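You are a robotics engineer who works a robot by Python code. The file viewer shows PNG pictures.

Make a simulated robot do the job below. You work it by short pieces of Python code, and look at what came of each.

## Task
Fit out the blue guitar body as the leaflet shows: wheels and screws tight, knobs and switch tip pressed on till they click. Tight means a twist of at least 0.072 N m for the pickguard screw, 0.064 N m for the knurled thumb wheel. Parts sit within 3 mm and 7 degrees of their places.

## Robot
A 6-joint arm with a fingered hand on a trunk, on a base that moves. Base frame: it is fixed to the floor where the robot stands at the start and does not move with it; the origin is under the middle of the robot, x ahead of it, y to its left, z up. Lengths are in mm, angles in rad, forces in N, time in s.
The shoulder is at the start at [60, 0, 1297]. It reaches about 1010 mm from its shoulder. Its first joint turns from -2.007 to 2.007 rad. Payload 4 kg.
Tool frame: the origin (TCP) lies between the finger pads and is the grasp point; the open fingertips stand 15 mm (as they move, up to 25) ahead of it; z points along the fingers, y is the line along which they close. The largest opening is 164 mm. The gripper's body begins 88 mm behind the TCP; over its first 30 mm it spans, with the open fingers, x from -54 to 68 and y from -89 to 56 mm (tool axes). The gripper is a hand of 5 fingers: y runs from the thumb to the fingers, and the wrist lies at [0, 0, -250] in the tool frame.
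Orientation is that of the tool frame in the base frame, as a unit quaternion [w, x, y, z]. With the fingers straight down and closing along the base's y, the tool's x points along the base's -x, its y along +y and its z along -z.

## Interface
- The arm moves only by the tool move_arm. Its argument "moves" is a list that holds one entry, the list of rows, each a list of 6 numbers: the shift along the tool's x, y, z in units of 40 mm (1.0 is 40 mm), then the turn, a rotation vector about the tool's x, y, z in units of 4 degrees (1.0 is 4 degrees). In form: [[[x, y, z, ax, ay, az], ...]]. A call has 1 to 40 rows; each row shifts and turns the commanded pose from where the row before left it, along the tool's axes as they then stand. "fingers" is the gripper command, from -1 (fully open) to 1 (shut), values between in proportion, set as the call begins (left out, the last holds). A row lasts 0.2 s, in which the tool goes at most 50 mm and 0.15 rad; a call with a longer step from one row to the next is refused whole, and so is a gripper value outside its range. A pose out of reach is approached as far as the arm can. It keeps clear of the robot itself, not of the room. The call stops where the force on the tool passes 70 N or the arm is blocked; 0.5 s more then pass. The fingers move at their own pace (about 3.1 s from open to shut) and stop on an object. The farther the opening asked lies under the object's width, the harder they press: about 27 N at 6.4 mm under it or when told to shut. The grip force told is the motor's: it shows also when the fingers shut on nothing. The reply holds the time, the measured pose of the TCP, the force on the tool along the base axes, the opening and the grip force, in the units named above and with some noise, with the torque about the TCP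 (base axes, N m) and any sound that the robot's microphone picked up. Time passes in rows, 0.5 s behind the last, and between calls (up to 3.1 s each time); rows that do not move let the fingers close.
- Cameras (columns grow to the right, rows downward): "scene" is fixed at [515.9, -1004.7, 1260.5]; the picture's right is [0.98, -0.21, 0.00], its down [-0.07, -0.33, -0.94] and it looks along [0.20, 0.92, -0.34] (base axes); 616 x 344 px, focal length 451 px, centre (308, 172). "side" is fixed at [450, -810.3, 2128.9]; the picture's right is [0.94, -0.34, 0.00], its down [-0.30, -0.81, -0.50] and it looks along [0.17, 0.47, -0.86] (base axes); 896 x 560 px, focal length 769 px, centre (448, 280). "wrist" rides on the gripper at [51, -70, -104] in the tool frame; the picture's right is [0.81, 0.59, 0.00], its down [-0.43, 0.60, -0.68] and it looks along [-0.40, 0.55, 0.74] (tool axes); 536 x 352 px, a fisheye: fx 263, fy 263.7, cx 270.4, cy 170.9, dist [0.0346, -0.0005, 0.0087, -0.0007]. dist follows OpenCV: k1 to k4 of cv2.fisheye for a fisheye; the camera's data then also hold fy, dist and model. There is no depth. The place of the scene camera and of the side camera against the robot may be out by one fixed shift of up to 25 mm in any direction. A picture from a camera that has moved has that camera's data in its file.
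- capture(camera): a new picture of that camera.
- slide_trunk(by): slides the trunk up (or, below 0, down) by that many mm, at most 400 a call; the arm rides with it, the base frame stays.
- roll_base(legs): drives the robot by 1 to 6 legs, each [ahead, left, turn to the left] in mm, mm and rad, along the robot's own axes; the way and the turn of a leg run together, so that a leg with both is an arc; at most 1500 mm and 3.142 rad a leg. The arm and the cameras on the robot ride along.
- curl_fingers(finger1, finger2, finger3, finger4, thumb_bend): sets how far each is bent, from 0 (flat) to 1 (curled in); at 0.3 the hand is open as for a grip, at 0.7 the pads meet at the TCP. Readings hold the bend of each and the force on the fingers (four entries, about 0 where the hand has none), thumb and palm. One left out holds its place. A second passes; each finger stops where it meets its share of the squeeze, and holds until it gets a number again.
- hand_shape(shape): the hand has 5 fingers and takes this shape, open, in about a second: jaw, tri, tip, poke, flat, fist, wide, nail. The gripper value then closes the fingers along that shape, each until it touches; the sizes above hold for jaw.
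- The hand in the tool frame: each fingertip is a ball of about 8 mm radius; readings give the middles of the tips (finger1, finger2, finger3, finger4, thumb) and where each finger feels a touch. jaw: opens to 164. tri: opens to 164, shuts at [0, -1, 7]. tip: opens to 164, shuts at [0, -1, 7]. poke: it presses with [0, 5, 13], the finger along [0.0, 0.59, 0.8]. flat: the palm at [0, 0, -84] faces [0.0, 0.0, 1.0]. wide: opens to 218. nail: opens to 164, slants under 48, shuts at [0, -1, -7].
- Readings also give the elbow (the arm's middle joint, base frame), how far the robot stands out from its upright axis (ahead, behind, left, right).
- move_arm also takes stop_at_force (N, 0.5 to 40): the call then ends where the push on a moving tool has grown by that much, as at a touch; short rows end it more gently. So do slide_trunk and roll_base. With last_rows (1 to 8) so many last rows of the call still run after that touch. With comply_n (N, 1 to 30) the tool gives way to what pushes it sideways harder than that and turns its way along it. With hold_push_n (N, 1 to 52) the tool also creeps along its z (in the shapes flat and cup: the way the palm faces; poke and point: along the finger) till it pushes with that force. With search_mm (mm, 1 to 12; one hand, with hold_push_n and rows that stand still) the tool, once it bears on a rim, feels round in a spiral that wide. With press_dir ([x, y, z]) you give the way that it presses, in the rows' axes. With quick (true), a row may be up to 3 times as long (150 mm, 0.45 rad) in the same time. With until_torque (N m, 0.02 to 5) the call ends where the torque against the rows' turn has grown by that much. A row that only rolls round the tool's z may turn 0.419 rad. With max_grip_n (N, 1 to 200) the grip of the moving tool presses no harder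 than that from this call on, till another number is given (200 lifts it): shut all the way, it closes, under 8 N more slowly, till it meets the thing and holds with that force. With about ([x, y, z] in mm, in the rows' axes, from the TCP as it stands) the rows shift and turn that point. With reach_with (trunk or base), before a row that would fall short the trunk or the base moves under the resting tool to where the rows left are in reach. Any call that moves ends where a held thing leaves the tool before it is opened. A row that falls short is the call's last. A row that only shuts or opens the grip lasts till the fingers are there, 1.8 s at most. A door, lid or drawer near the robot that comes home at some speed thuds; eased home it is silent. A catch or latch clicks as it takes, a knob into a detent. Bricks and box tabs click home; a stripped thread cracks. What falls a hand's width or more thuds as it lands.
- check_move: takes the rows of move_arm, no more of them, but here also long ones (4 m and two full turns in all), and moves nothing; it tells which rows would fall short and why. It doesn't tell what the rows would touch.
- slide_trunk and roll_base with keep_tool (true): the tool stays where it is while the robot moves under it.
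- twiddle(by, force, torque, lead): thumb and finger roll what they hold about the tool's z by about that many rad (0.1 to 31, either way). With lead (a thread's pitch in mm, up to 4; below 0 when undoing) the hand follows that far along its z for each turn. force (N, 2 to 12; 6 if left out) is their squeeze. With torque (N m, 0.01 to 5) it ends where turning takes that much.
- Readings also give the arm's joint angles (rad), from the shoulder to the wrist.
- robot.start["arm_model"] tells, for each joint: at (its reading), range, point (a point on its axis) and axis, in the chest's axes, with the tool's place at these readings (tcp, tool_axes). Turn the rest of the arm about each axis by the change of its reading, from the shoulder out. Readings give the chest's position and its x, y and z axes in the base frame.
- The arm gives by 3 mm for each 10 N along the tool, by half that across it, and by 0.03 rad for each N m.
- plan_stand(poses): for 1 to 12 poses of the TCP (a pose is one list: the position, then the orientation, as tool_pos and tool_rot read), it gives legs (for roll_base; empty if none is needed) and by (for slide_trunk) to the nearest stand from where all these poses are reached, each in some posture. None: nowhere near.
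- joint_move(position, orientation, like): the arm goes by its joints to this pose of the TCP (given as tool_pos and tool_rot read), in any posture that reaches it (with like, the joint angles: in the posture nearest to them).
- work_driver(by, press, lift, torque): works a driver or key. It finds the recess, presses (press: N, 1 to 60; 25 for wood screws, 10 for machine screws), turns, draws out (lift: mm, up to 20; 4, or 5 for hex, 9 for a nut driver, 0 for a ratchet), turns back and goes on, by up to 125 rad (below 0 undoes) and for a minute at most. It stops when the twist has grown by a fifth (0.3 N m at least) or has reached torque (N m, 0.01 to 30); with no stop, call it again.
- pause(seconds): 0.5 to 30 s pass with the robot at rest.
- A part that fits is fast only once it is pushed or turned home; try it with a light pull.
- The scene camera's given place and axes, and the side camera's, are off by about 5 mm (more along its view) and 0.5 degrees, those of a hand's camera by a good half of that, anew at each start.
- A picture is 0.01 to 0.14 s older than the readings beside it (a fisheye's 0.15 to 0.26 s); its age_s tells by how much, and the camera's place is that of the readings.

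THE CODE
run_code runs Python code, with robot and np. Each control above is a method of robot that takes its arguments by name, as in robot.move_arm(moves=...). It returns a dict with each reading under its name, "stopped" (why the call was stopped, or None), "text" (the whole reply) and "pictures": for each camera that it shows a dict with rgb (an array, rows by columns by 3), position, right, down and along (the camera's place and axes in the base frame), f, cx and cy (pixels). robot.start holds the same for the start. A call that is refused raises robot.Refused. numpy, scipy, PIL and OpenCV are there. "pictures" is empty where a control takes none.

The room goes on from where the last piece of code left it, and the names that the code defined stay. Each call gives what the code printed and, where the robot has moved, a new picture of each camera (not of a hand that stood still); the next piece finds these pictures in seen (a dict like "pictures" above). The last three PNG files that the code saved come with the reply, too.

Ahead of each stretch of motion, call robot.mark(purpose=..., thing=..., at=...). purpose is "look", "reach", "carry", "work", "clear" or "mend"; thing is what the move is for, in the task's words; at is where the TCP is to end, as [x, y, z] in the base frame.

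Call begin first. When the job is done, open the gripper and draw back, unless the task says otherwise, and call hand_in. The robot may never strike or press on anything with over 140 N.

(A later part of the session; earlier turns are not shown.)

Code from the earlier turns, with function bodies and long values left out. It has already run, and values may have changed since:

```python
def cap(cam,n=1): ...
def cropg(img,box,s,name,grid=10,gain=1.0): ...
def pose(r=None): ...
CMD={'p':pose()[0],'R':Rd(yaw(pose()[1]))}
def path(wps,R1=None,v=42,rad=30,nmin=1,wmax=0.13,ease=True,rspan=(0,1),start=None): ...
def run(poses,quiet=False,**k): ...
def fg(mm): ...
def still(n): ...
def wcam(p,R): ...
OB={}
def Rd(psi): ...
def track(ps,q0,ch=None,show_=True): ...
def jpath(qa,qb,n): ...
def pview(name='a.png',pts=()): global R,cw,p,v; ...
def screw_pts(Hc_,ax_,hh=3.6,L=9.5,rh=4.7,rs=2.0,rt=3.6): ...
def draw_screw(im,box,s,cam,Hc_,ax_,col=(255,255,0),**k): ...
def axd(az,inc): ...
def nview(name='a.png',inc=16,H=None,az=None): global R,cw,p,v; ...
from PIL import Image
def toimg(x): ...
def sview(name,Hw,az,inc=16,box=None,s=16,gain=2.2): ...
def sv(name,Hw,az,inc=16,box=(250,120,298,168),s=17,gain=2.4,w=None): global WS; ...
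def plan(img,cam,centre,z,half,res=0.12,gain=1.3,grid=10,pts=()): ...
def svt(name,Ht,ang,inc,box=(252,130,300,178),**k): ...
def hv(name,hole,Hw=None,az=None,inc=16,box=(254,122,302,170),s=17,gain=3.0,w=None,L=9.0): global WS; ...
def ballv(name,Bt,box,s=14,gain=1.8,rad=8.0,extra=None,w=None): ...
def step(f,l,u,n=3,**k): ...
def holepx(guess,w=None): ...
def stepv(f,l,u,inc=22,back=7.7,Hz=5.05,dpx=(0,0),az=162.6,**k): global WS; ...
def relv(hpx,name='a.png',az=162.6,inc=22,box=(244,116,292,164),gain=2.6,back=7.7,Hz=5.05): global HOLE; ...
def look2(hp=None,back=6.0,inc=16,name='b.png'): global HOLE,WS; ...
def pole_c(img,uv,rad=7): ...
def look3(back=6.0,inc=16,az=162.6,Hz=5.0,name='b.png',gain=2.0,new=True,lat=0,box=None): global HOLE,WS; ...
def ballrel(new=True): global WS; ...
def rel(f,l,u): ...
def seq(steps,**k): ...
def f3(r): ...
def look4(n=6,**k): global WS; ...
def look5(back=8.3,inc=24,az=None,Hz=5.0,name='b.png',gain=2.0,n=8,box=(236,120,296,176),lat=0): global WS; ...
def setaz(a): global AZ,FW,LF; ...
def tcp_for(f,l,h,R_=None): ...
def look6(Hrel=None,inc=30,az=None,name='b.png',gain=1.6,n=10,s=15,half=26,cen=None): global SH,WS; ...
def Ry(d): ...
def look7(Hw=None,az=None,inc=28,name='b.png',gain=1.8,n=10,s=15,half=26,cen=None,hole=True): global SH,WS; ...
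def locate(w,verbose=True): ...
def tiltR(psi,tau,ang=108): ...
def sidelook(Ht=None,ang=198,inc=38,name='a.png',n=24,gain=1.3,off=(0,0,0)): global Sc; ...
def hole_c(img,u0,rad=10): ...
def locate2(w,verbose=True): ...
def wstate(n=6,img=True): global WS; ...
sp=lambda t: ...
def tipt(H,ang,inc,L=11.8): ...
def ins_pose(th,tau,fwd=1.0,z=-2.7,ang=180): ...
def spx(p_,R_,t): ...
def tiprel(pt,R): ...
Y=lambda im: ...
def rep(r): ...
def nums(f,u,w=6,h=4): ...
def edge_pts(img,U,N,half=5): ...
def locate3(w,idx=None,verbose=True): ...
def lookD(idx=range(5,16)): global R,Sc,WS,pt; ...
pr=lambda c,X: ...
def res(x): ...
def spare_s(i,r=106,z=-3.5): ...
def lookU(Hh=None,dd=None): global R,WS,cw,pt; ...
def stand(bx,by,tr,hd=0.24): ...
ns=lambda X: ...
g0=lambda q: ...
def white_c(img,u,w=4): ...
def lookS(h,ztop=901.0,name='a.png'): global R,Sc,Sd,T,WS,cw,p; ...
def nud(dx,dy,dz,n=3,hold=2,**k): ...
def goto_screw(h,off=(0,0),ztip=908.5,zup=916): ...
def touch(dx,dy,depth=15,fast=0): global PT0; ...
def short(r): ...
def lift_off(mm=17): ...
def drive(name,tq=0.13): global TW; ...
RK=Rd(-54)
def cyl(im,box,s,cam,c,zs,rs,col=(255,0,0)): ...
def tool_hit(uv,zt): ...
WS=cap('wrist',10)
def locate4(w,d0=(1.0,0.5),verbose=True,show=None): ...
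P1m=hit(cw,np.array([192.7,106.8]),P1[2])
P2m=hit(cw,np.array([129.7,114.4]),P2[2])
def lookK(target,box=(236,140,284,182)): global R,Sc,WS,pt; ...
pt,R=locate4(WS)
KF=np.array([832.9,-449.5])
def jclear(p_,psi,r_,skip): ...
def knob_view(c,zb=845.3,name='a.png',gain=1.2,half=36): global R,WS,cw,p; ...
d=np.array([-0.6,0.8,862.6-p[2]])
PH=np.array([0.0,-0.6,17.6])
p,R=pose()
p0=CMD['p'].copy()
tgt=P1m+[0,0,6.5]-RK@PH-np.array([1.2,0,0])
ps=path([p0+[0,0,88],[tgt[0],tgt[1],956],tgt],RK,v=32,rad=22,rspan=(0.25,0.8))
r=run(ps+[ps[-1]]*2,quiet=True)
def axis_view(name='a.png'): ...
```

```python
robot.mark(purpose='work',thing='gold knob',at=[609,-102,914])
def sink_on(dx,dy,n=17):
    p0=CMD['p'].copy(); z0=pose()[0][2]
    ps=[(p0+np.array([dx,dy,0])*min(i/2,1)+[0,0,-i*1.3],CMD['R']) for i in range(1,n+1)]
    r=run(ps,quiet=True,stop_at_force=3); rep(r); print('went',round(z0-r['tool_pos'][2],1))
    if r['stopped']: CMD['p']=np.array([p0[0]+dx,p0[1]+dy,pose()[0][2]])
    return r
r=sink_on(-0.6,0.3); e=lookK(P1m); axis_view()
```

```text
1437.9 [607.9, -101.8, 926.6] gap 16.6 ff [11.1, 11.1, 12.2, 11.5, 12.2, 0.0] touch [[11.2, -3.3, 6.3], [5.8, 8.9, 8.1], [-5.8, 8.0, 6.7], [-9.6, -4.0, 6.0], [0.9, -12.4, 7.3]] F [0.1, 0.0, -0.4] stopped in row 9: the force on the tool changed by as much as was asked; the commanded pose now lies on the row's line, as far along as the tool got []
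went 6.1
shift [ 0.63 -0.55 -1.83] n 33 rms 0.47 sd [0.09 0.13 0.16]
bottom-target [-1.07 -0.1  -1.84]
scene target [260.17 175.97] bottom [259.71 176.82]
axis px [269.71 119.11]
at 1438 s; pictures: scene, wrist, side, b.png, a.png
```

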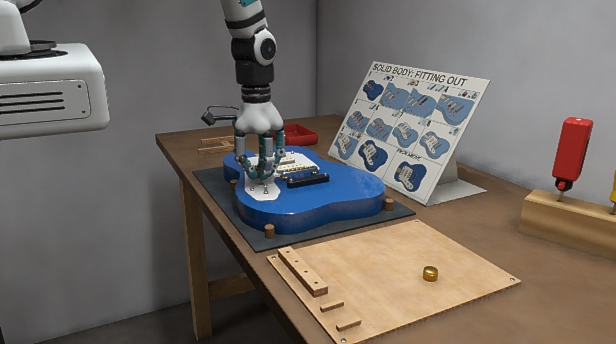

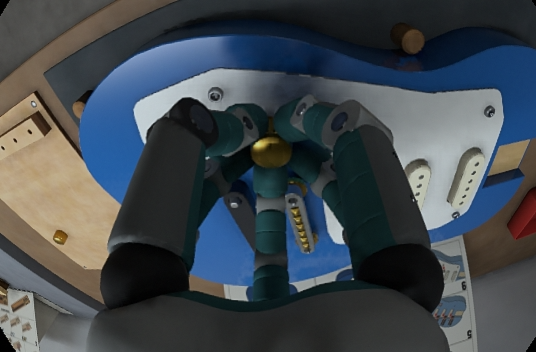

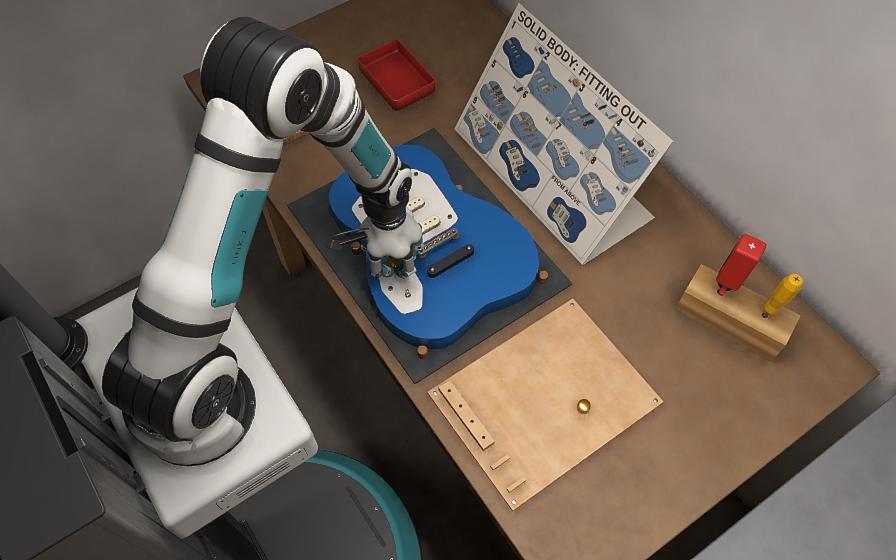

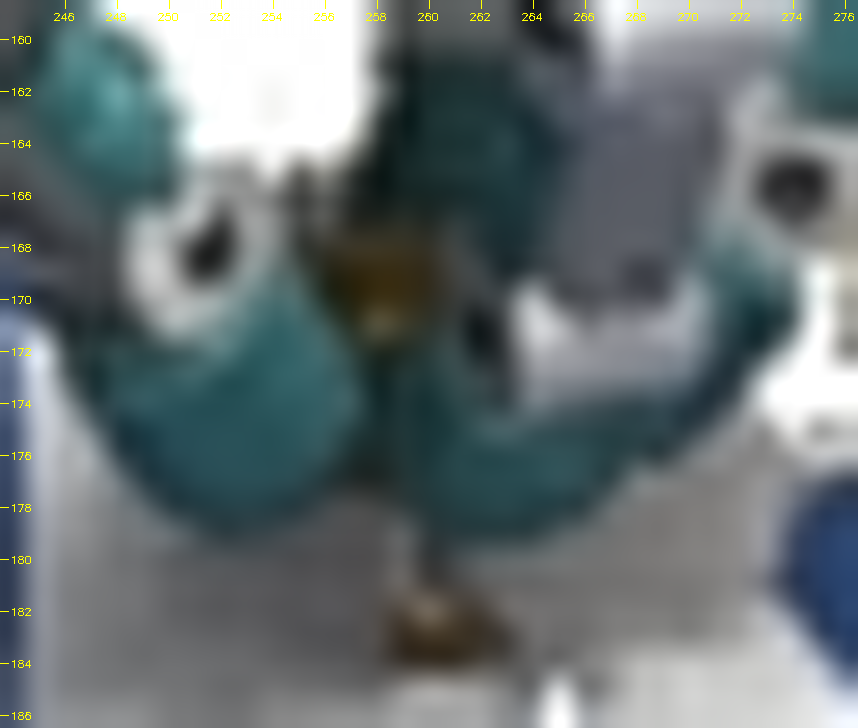

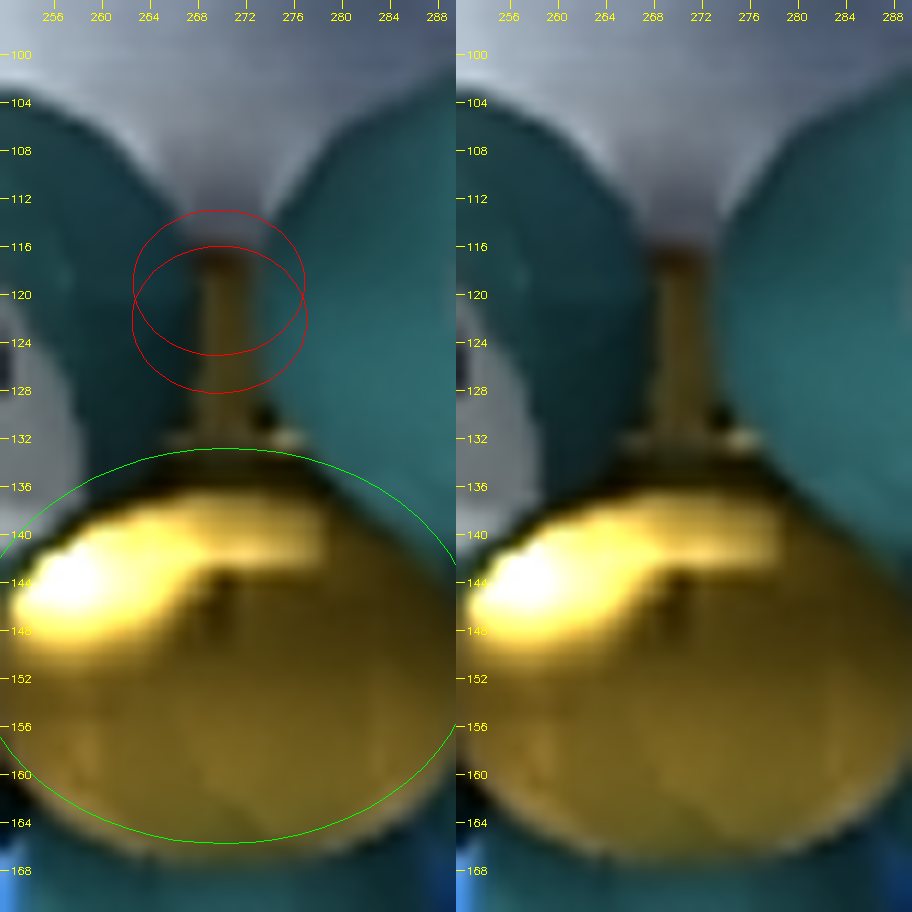

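```python
z0=pose()[0][2]
r=run(still(6),quiet=True,hold_push_n=20,search_mm=3); short(r); print('went',z0-r['tool_pos'][2],r['finger forces'])
e=lookK(P1m); axis_view()
```

```text
1442.5 [610.2, -102.7, 912.1] F [0.1, -0.5, 4.9] M [0.03, 0.02, 0.02] stopped in row 6: it sank and bears again, or is held from two sides; the commanded pose is now the measured one ['mean force: [0.34, 0.01, 5.52]', 'the tool went since the first touch: [2.2, -0.6, -12.4]', 'heard: snap']
went 14.5 [11.8, 12.4, 12.9, 11.7, 13.2, 0.0]
shift [ 1.26 -0.41 -0.78] n 32 rms 0.41 sd [0.08 0.12 0.12]
bottom-target [  1.85  -0.81 -15.28]
scene target [260.17 175.97] bottom [261.31 182.7 ]
axis px [269.93 132.32]
at 1442 s; pictures: scene, wrist, side, b.png, a.png
```

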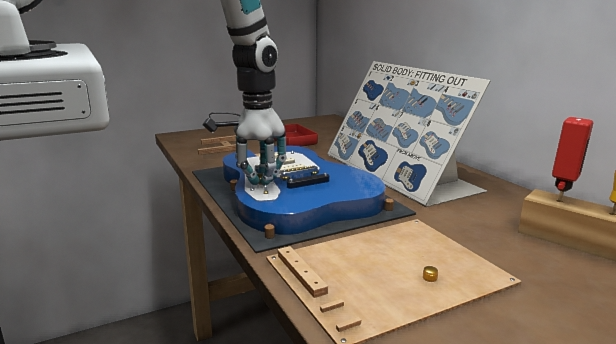

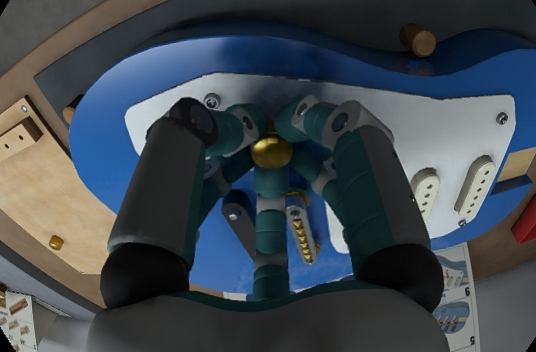

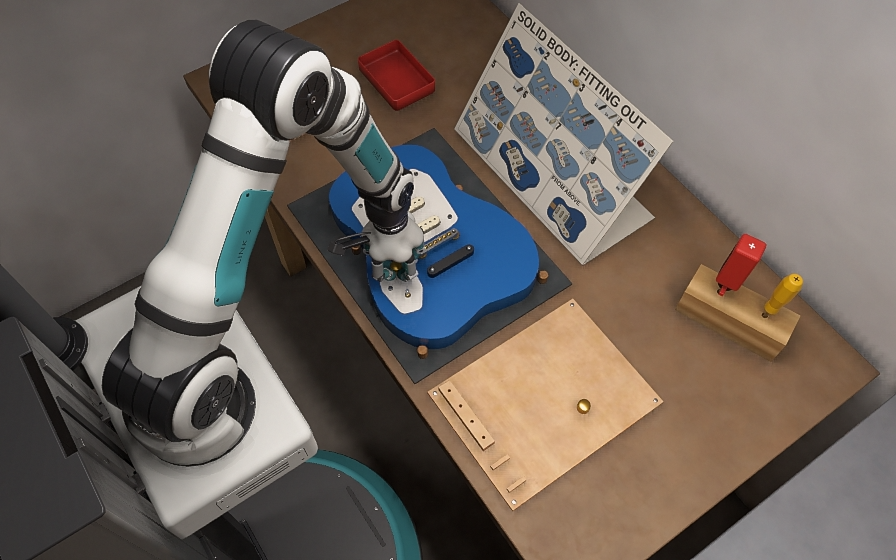

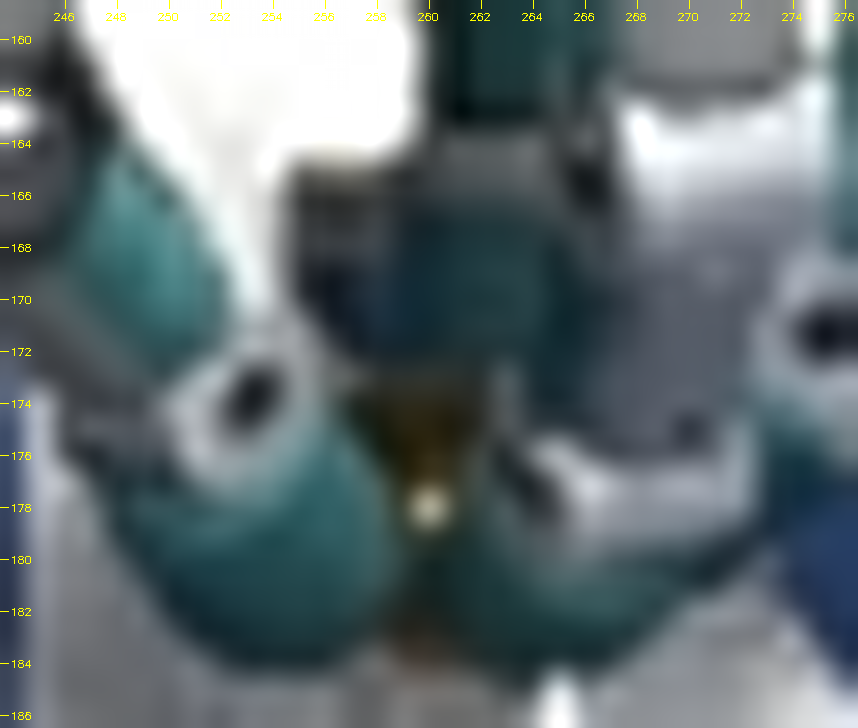

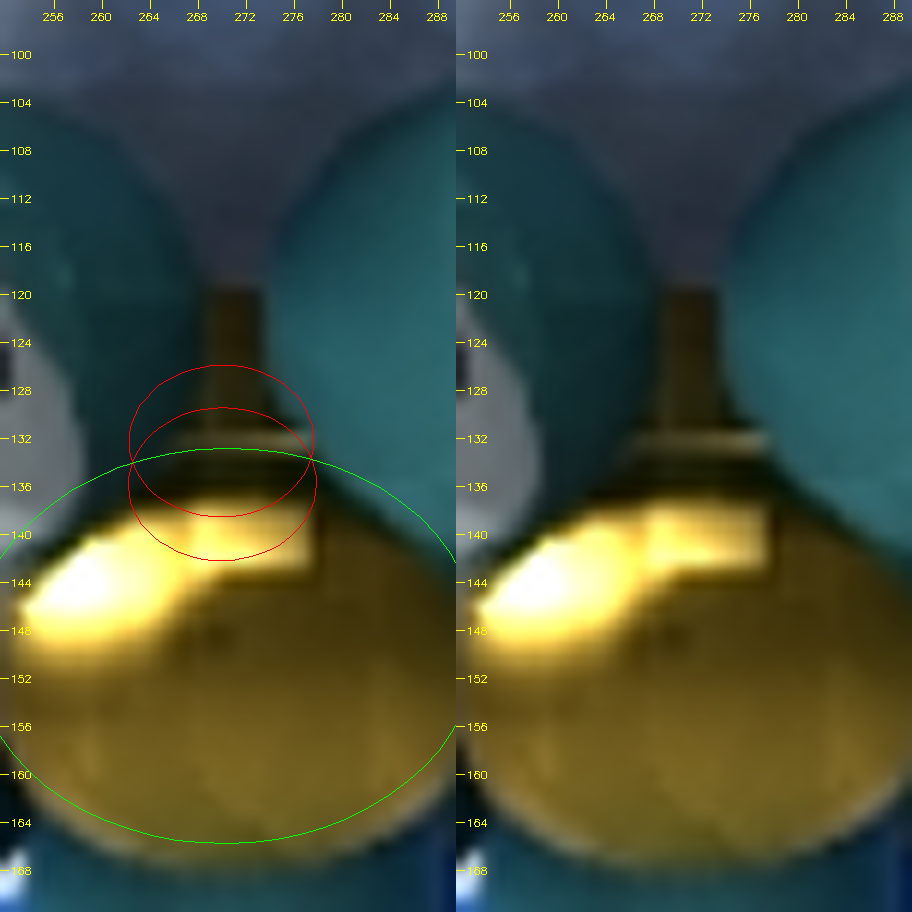

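```python
z0=pose()[0][2]
r=nud(0,0,3.8,n=3,hold=3); print(r['tool_pos'][2]-z0)
if r['tool_pos'][2]-z0<2 and r['wrist_force'][2]<-0.5:
    robot.mark(purpose='clear',thing='gold knob',at=[610,-103,958])
    r=run(still(2),quiet=True,fingers=fg(36)); rep(r)
    robot.mark(purpose='reach',thing='second gold knob',at=[833,-449,863])
    p,R=pose(); CMD['p']=p+[0,0,1]
    ps=path([p+[0,0,50],[KF[0],KF[1],952],[KF[0],KF[1],893]],RK,v=36,rad=28)
    print([tuple(int(v) for v in np.round(x[0])) for x in ps])
    r=run(ps+[ps[-1]],quiet=True); rep(r)
    knob_view(KF)
```

```text
1443.8 [610.7, -103.1, 914.2] F [-0.4, 0.4, -3.1] M [0.01, -0.01, 0.02] palm 0.0 None ['mean force: [0.66, 0.22, -2.54]']
2.1000000000000227
at 1444 s; pictures: scene, wrist, side
```

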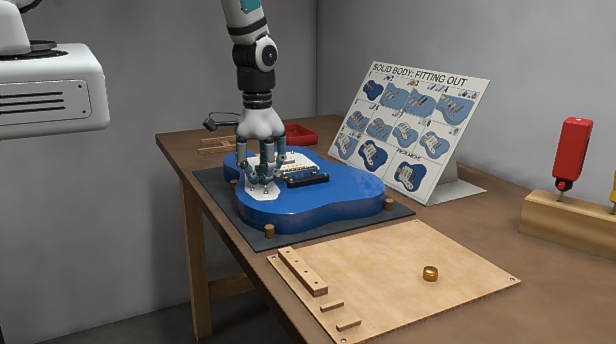

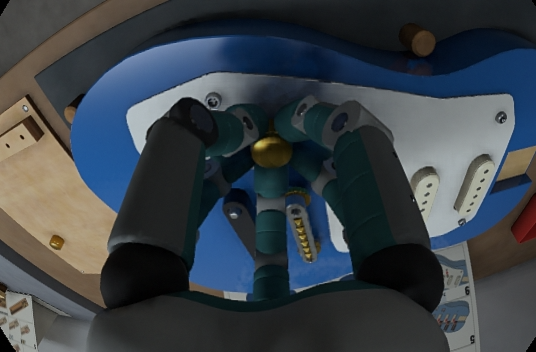

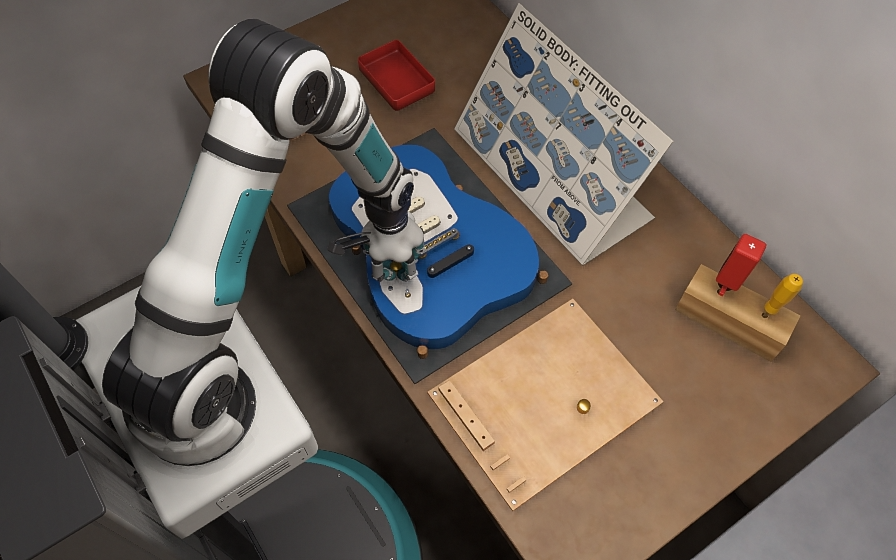

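```python
WS=cap('wrist',6); print(locate4(WS)[0]-pt)
robot.mark(purpose='clear',thing='gold knob',at=[610,-103,958])
r=run(still(2),quiet=True,fingers=fg(36)); rep(r)
robot.mark(purpose='reach',thing='second gold knob',at=[833,-449,863])
p,R=pose(); CMD['p']=p+[0,0,1]
ps=path([p+[0,0,52],[KF[0],KF[1],952],[KF[0],KF[1],895]],RK,v=36,rad=26)
print([tuple(int(v) for v in np.round(x[0])) for x in ps])
r=run(ps+[ps[-1]],quiet=True); rep(r)
knob_view(KF)
Sc=cap('scene',30); cropg(Sc['f32'],(244,158,276,200),24,'b.png',grid=2)
```

```text
shift [ 0.58 -0.47 -1.51] n 34 rms 0.43 sd [0.07 0.12 0.12]
[-0.18 -0.46  1.36]
1445.4 [611.0, -102.9, 913.7] gap 37.9 ff [0.1, 0.1, 0.1, 0.0, 0.0, 0.0] touch None F [0.2, 0.2, 0.4] None []
[(611, -103, 923), (611, -104, 948), (625, -125, 965), (644, -154, 964), (662, -182, 963), (680, -211, 961), (698, -239, 960), (716, -268, 959), (735, -296, 958), (753, -325, 957), (771, -353, 956), (789, -381, 955), (808, -410, 954), (826, -438, 950), (833, -450, 922), (833, -450, 902), (833, -450, 895)]
1450.0 [832.3, -449.6, 895.6] gap 37.9 ff [0.0, 0.1, 0.0, 0.0, 0.1, 0.0] touch None F [0.5, -0.2, 0.4] None []
px base [269.7 107.6] shoulder [270.  118.9]
at 1450 s; pictures: scene, wrist, side, a.png, b.png
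```

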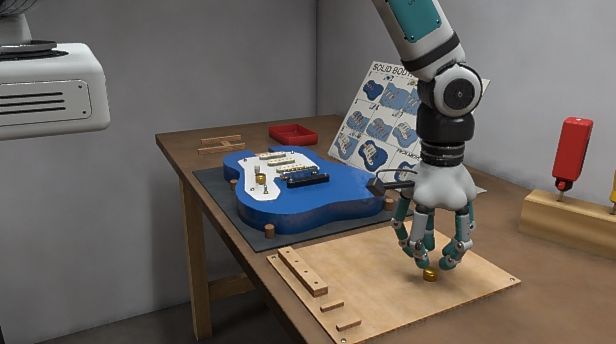

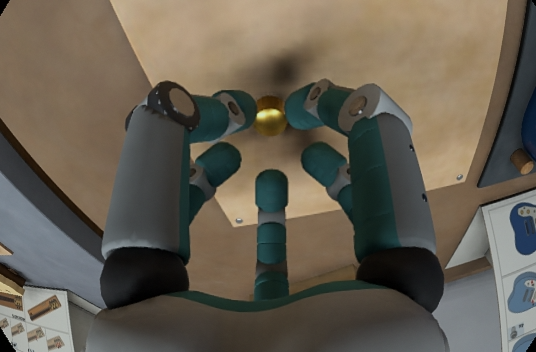

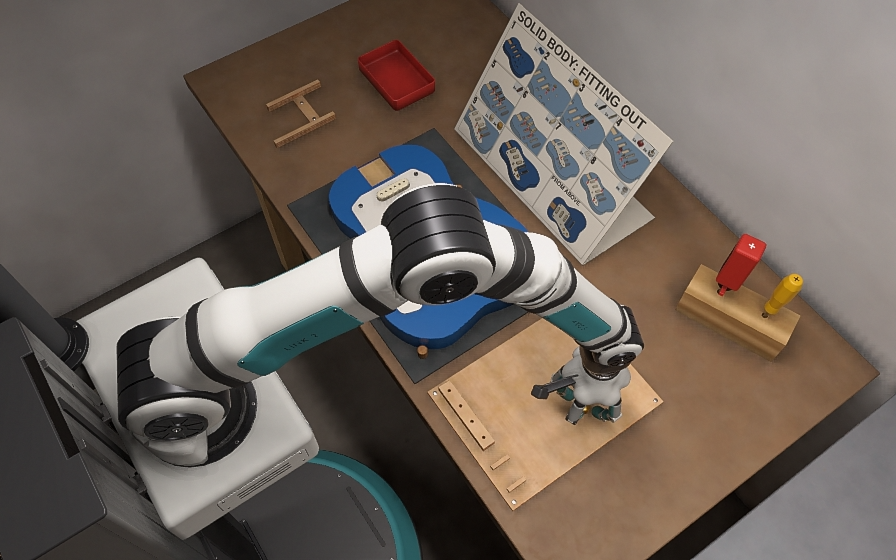

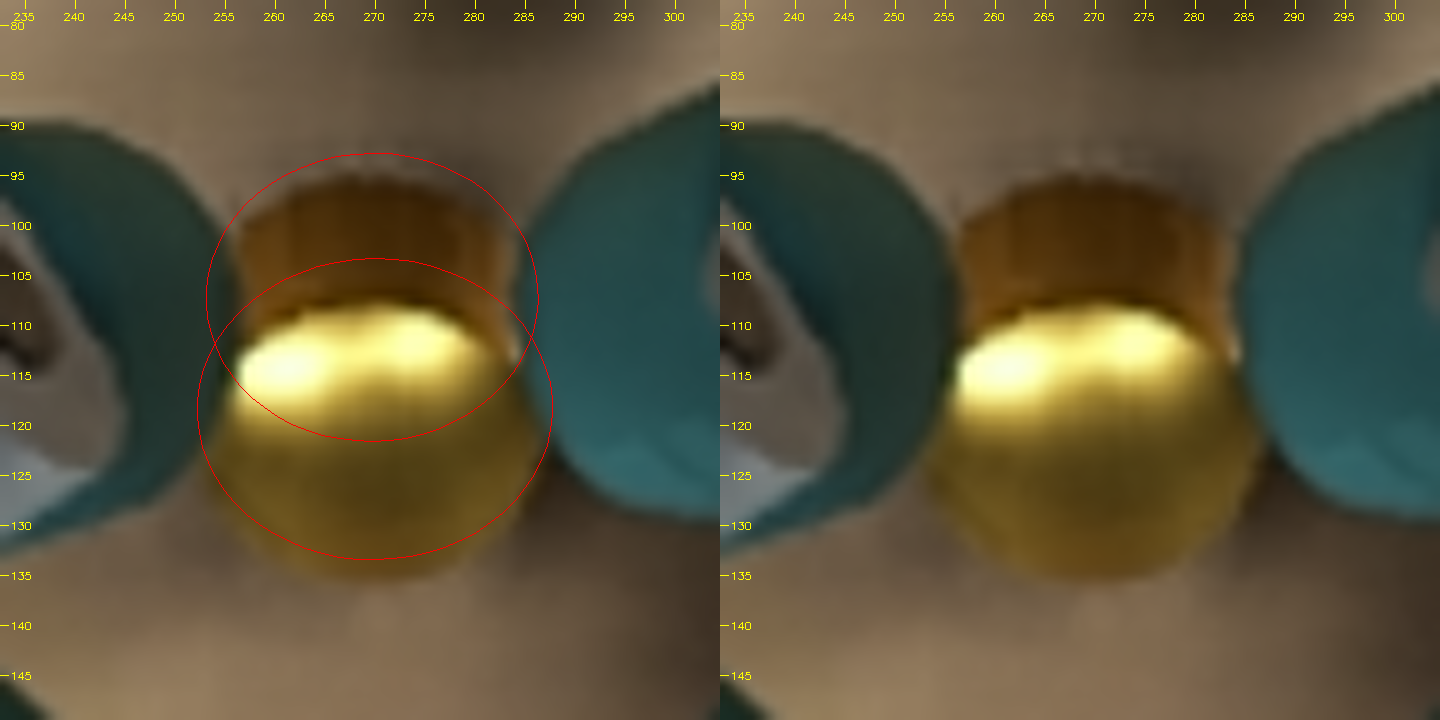

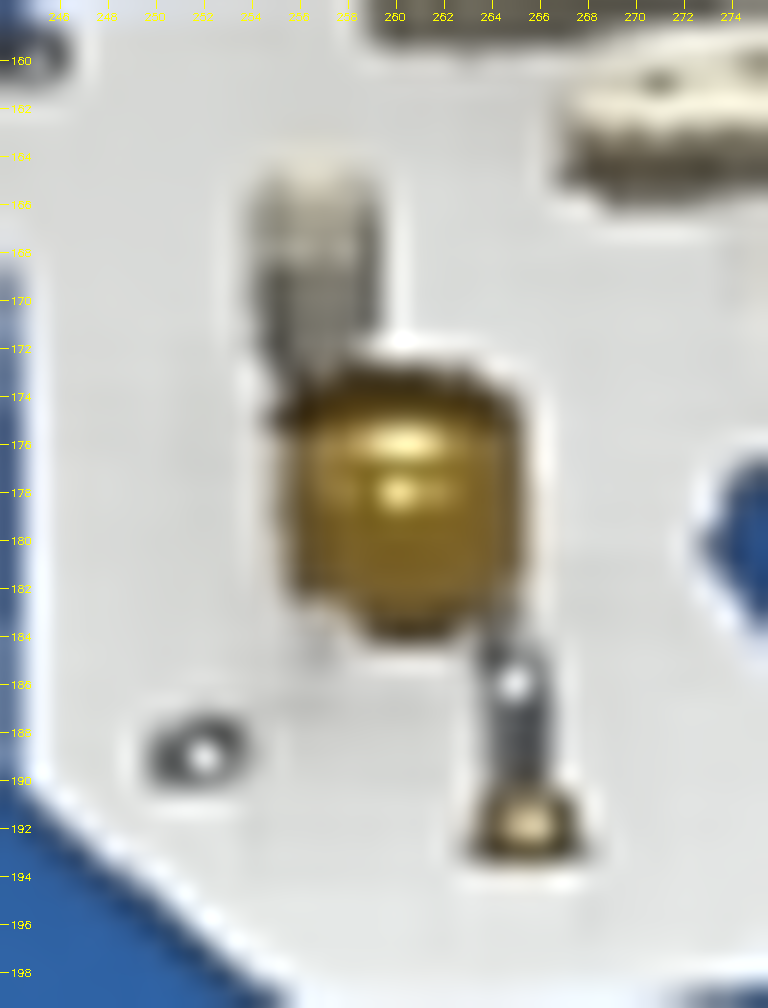

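```python
OB['k1on']=[(P1m[:2],P1m[:2],11.5,913.5)]
for psi in (-54,-64,-74,-84): print(psi,[jclear(np.r_[P2m[:2],z],psi,r_,('pot2p','pot1p','body')) for r_,z in ((17.5,911),(25,913.5))])
p0=CMD['p'].copy(); d=np.array([2.0,-0.1,862.8-p[2]])
ps=path([p0+d*[1,1,0.35],p0+d],None,v=7,rad=5)
r=run(ps+[ps[-1]],quiet=True); rep(r)
if max(r['finger forces'])<1.5:
    r=run(still(6),quiet=True,fingers=1,max_grip_n=12); rep(r); print(r['fingertips'])
knob_view(pose()[0],gain=1.6,half=36)
```

```text
-54 [(4.8, 'sc4'), (2.2, 'sc4')]
-64 [(4.8, 'sc4'), (2.2, 'sc4')]
-74 [(5.8, 'sc4'), (3.4, 'sc4')]
-84 [(7.5, 'sc4'), (5.4, 'k1on')]
1452.1 [835.3, -447.2, 861.0] gap 34.7 ff [0.0, 0.0, 0.1, 0.1, 2.3, 0.0] touch [None, None, None, None, [-0.6, -22.2, 14.0]] F [1.7, 1.0, 2.7] None []
px base [270.2 136.7] shoulder [270.6 152.7]
at 1452 s; pictures: scene, wrist, side, a.png
```

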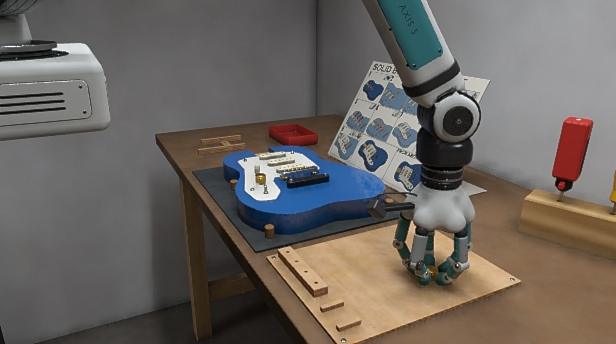

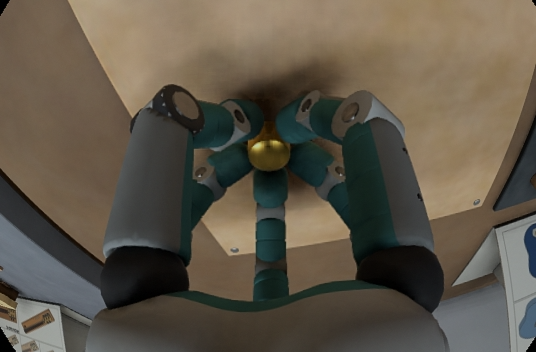

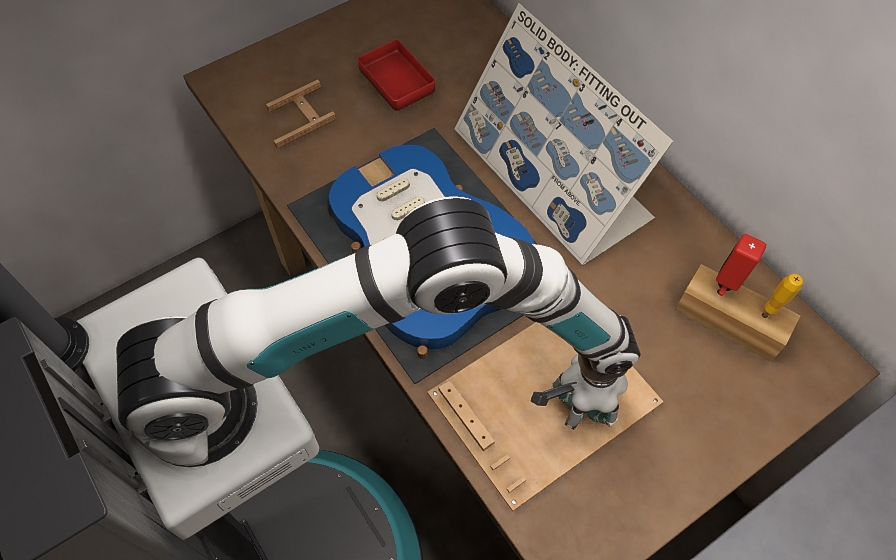

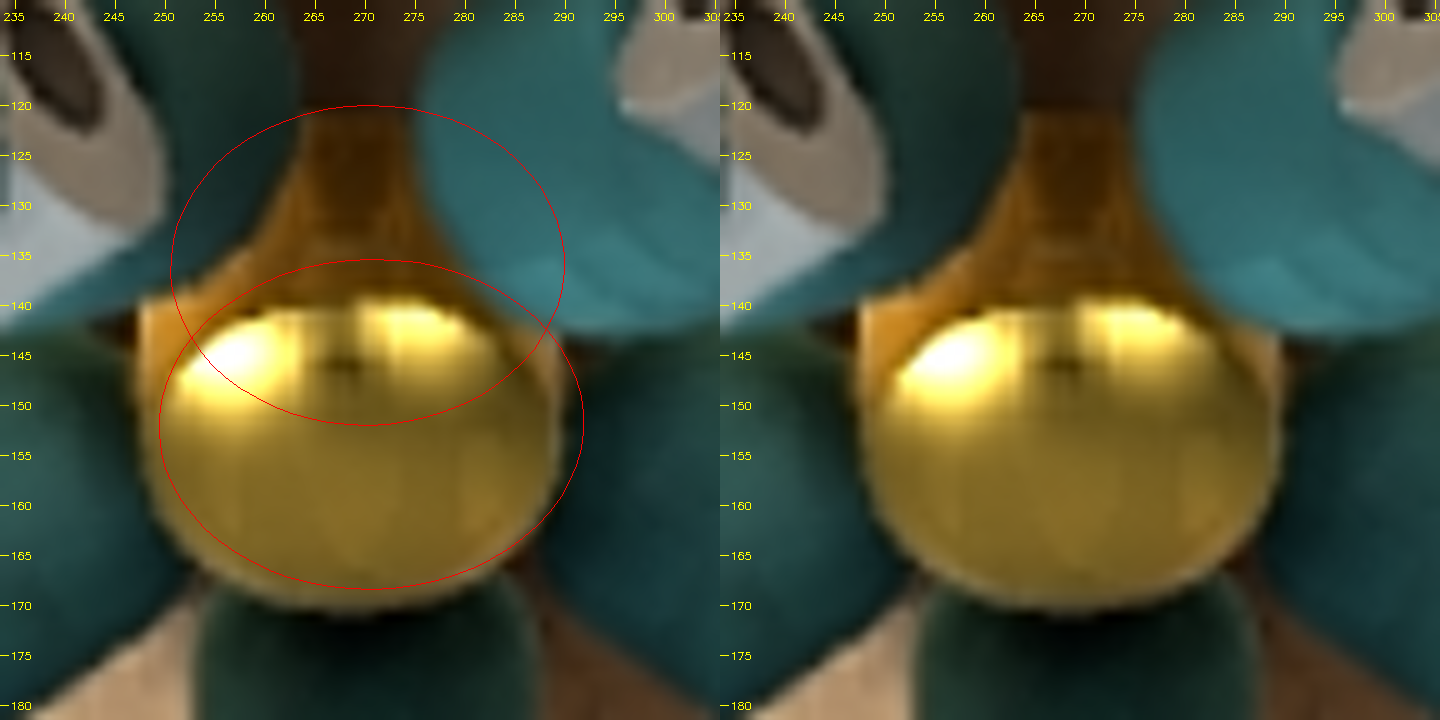

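```python
p0=CMD['p'].copy(); q_=p0+[0,-0.6,2.0]
r=run([(q_,CMD['R'])]*6,quiet=True,fingers=1,max_grip_n=12); rep(r); print(r['fingertips'])
knob_view(pose()[0],gain=1.6,half=36)
```

```text
1453.5 [835.8, -447.9, 862.4] gap 18.6 ff [10.4, 10.5, 10.4, 10.0, 11.5, 0.0] touch [[10.6, -5.1, 6.1], [5.7, 9.8, 6.2], [-5.7, 8.8, 6.2], [-11.1, -5.2, 6.0], [0.2, -11.2, 6.0]] F [-0.4, 0.1, -0.3] None []
[[16.3, -5.1, 5.3], [10.4, 12.8, 6.1], [-10.6, 13.2, 5.9], [-16.1, -5.7, 6.6], [-0.2, -16.6, 6.4]]
px base [270.2 135.3] shoulder [270.6 151.1]
at 1454 s; pictures: scene, wrist, side, a.png
```

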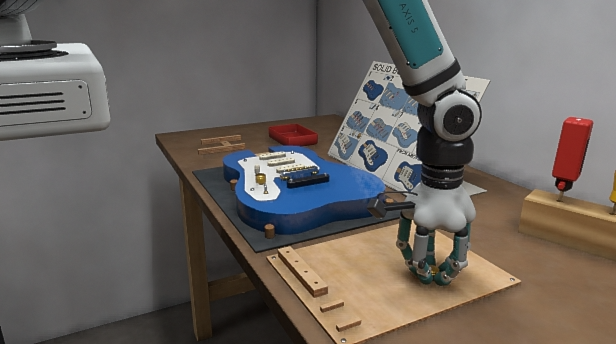

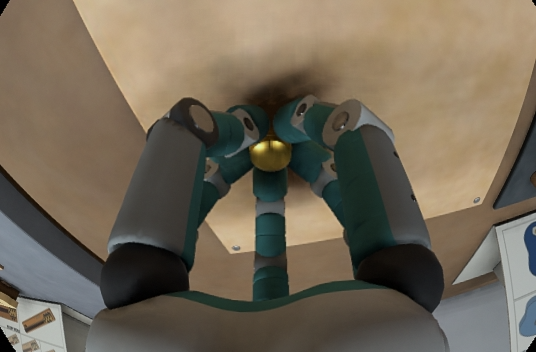

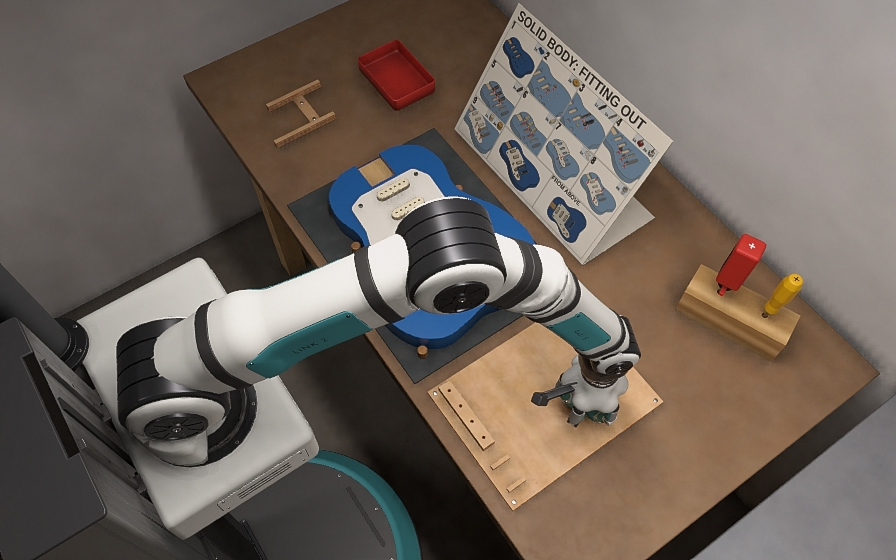

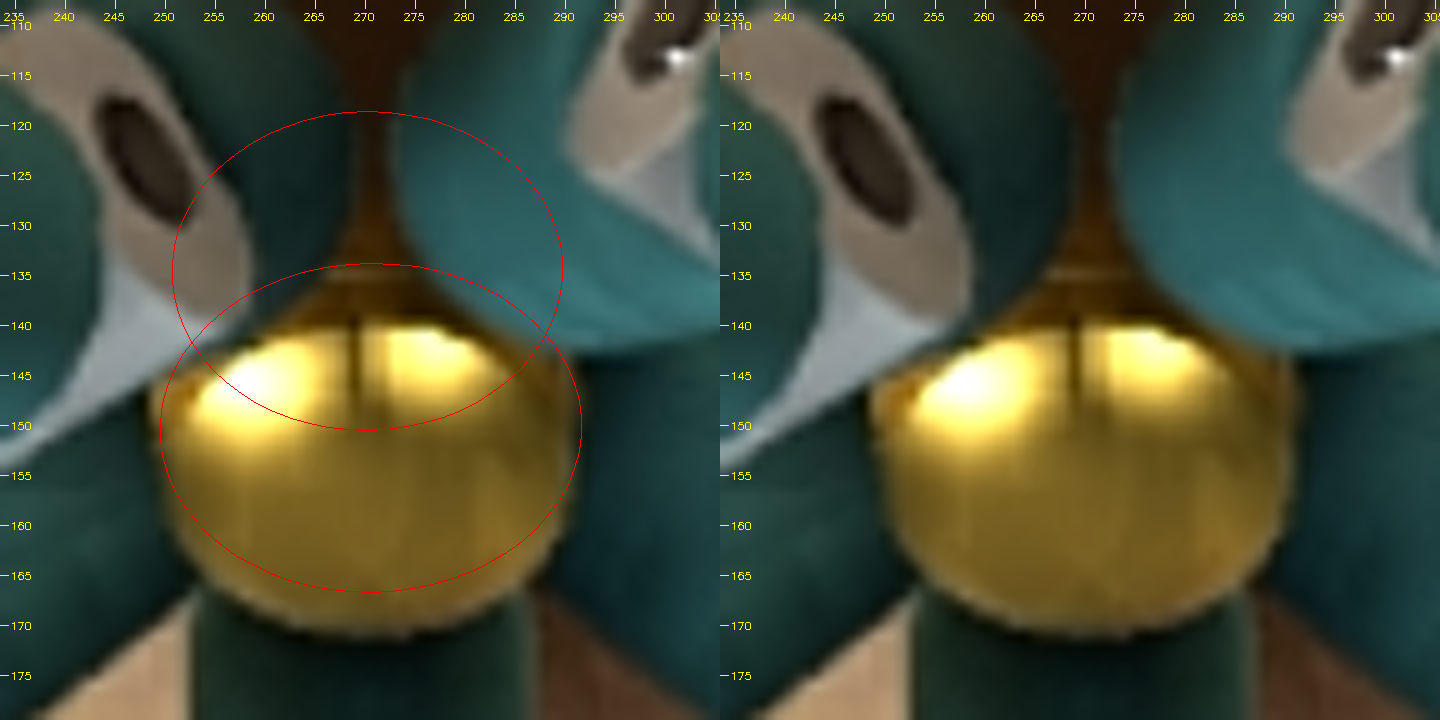

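```python
PH=np.array([-0.2,-0.2,16.3]); RK2=Rd(-80); robot.mark(purpose='carry',thing='second gold knob',at=[612,-156,911])
p,R=pose(); p0=CMD['p'].copy(); print(p0-p)
tgt=P2m+[0,0,7.0]-RK2@PH-np.array([1.0,0,0])
ps=path([p0+[0,0,80],[tgt[0],tgt[1],955],tgt],RK2,v=34,rad=22,rspan=(0.2,0.8))
print([tuple(int(v) for v in np.round(x[0])) for x in ps])
r=run(ps+[ps[-1]]*2,quiet=True); rep(r); print(r['fingertips'])
e=lookK(P2m); axis_view('c.png')
```

```text
[-0.9 -2.3  1.8]
[(835, -450, 873), (835, -450, 897), (834, -449, 931), (818, -428, 945), (798, -402, 946), (778, -375, 947), (758, -349, 948), (738, -322, 949), (718, -296, 950), (698, -269, 951), (678, -243, 952), (658, -216, 953), (638, -190, 954), (618, -163, 953), (612, -155, 939), (612, -155, 932)]
1458.2 [610.7, -157.6, 931.5] gap 18.6 ff [11.2, 10.2, 10.2, 10.6, 10.8, 0.0] touch [[11.2, -4.8, 5.3], [6.4, 8.7, 6.3], [-6.1, 10.0, 6.2], [-10.2, -4.3, 5.7], [0.1, -9.5, 6.1]] F [-0.3, -0.1, -0.1] None []
[[16.3, -5.1, 5.3], [10.4, 12.8, 6.1], [-10.6, 13.2, 5.9], [-16.0, -6.5, 6.1], [-0.2, -16.6, 6.4]]
shift [ 0.38  1.96 -0.12] n 16 rms 0.41 sd [0.43 0.36 1.48]
bottom-target [-1.35  0.03  6.08]
scene target [264.84 184.78] bottom [264.08 182.03]
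axis px [269.35 115.91]
at 1458 s; pictures: scene, wrist, side, a.png, b.png, c.png
```

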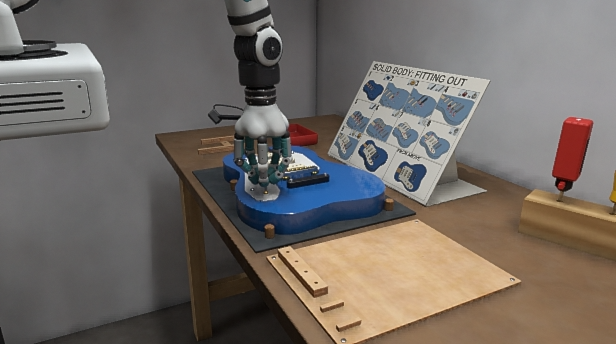

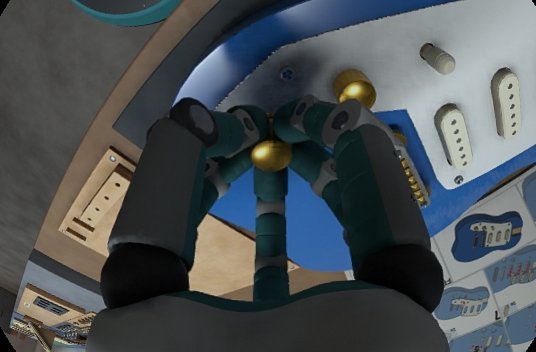

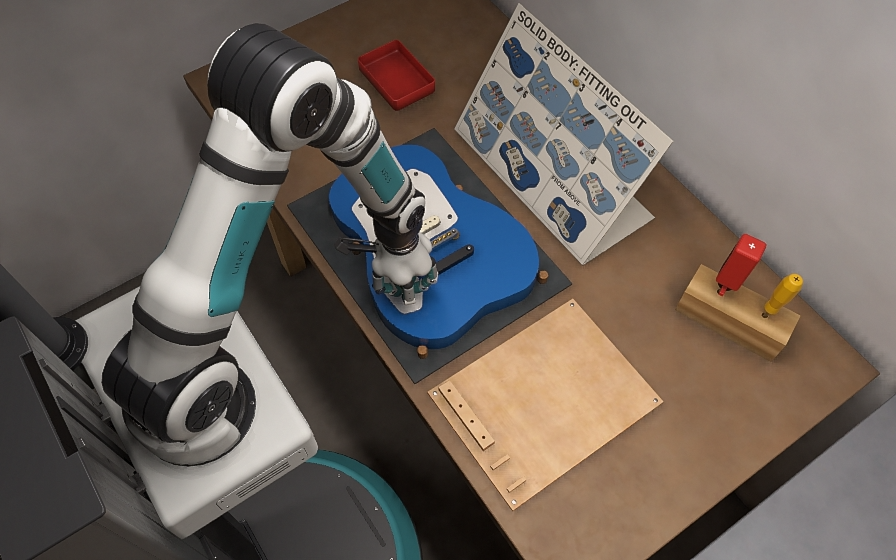

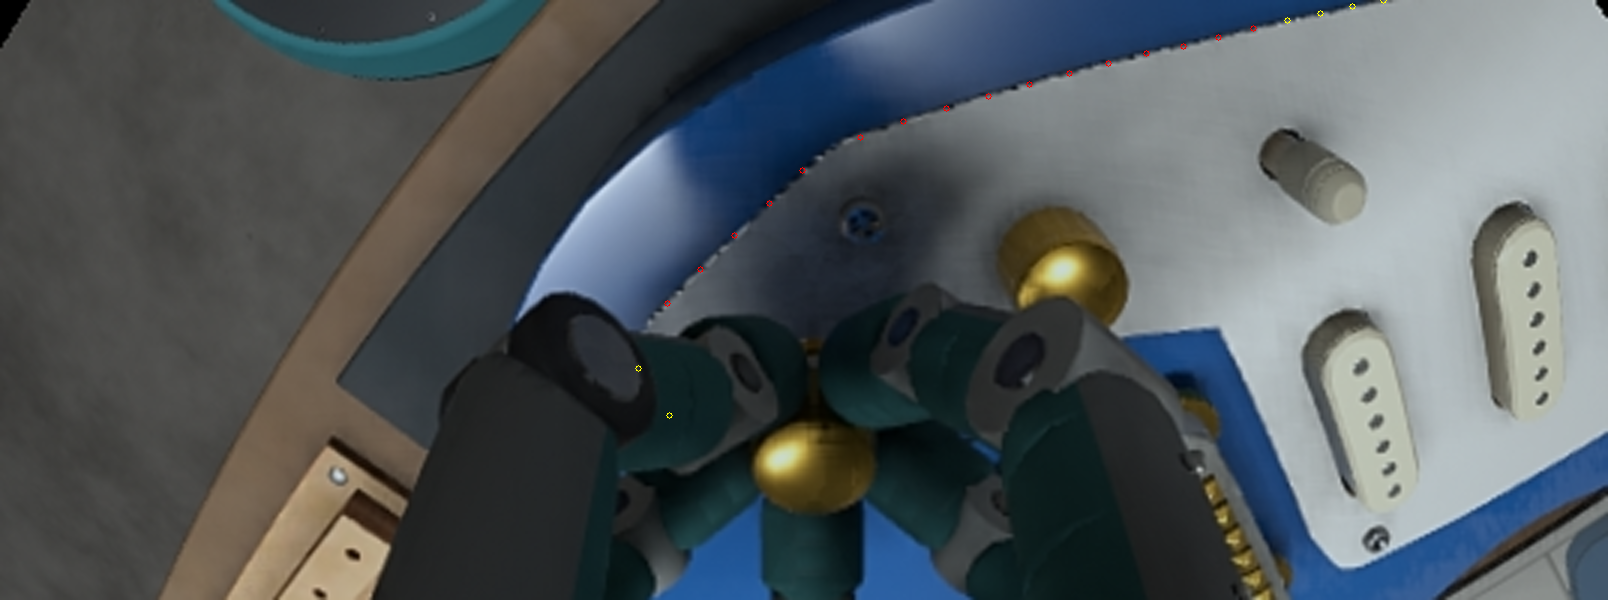

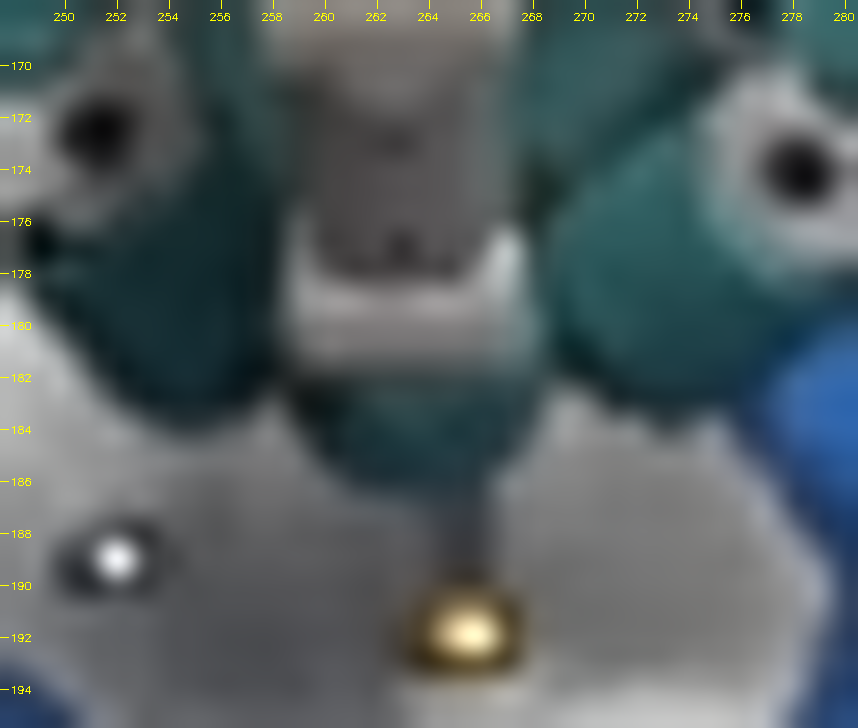

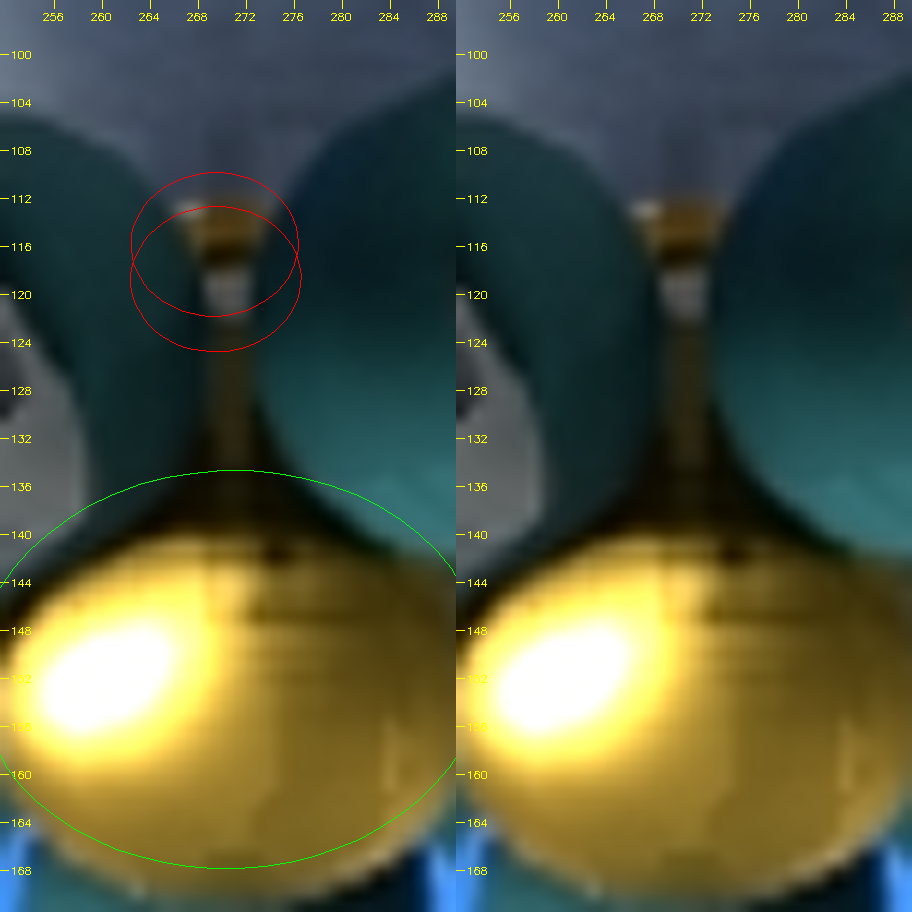

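```python
robot.mark(purpose='work',thing='second gold knob',at=[612,-156,911])
r=sink_on(1.7,0.0); e=lookK(P2m); axis_view('c.png')
```

```text
1462.2 [611.7, -154.8, 913.5] gap 19.0 ff [10.8, 10.7, 11.5, 10.9, 11.2, 0.0] touch [[10.6, -3.0, 5.6], [6.3, 8.2, 6.3], [-5.4, 9.7, 5.5], [-11.0, -4.4, 6.2], [-0.2, -9.9, 6.5]] F [0.4, -2.4, 0.5] stopped in row 17: the force on the tool changed by as much as was asked; the commanded pose now lies on the row's line, as far along as the tool got []
went 18.0
shift [ 1.09 -1.43 -0.13] n 13 rms 0.39 sd [0.46 0.42 1.44]
bottom-target [  0.36  -0.57 -11.93]
scene target [264.84 184.78] bottom [265.22 190.31]
axis px [269.93 131.61]
at 1462 s; pictures: scene, wrist, side, a.png, b.png, c.png
```

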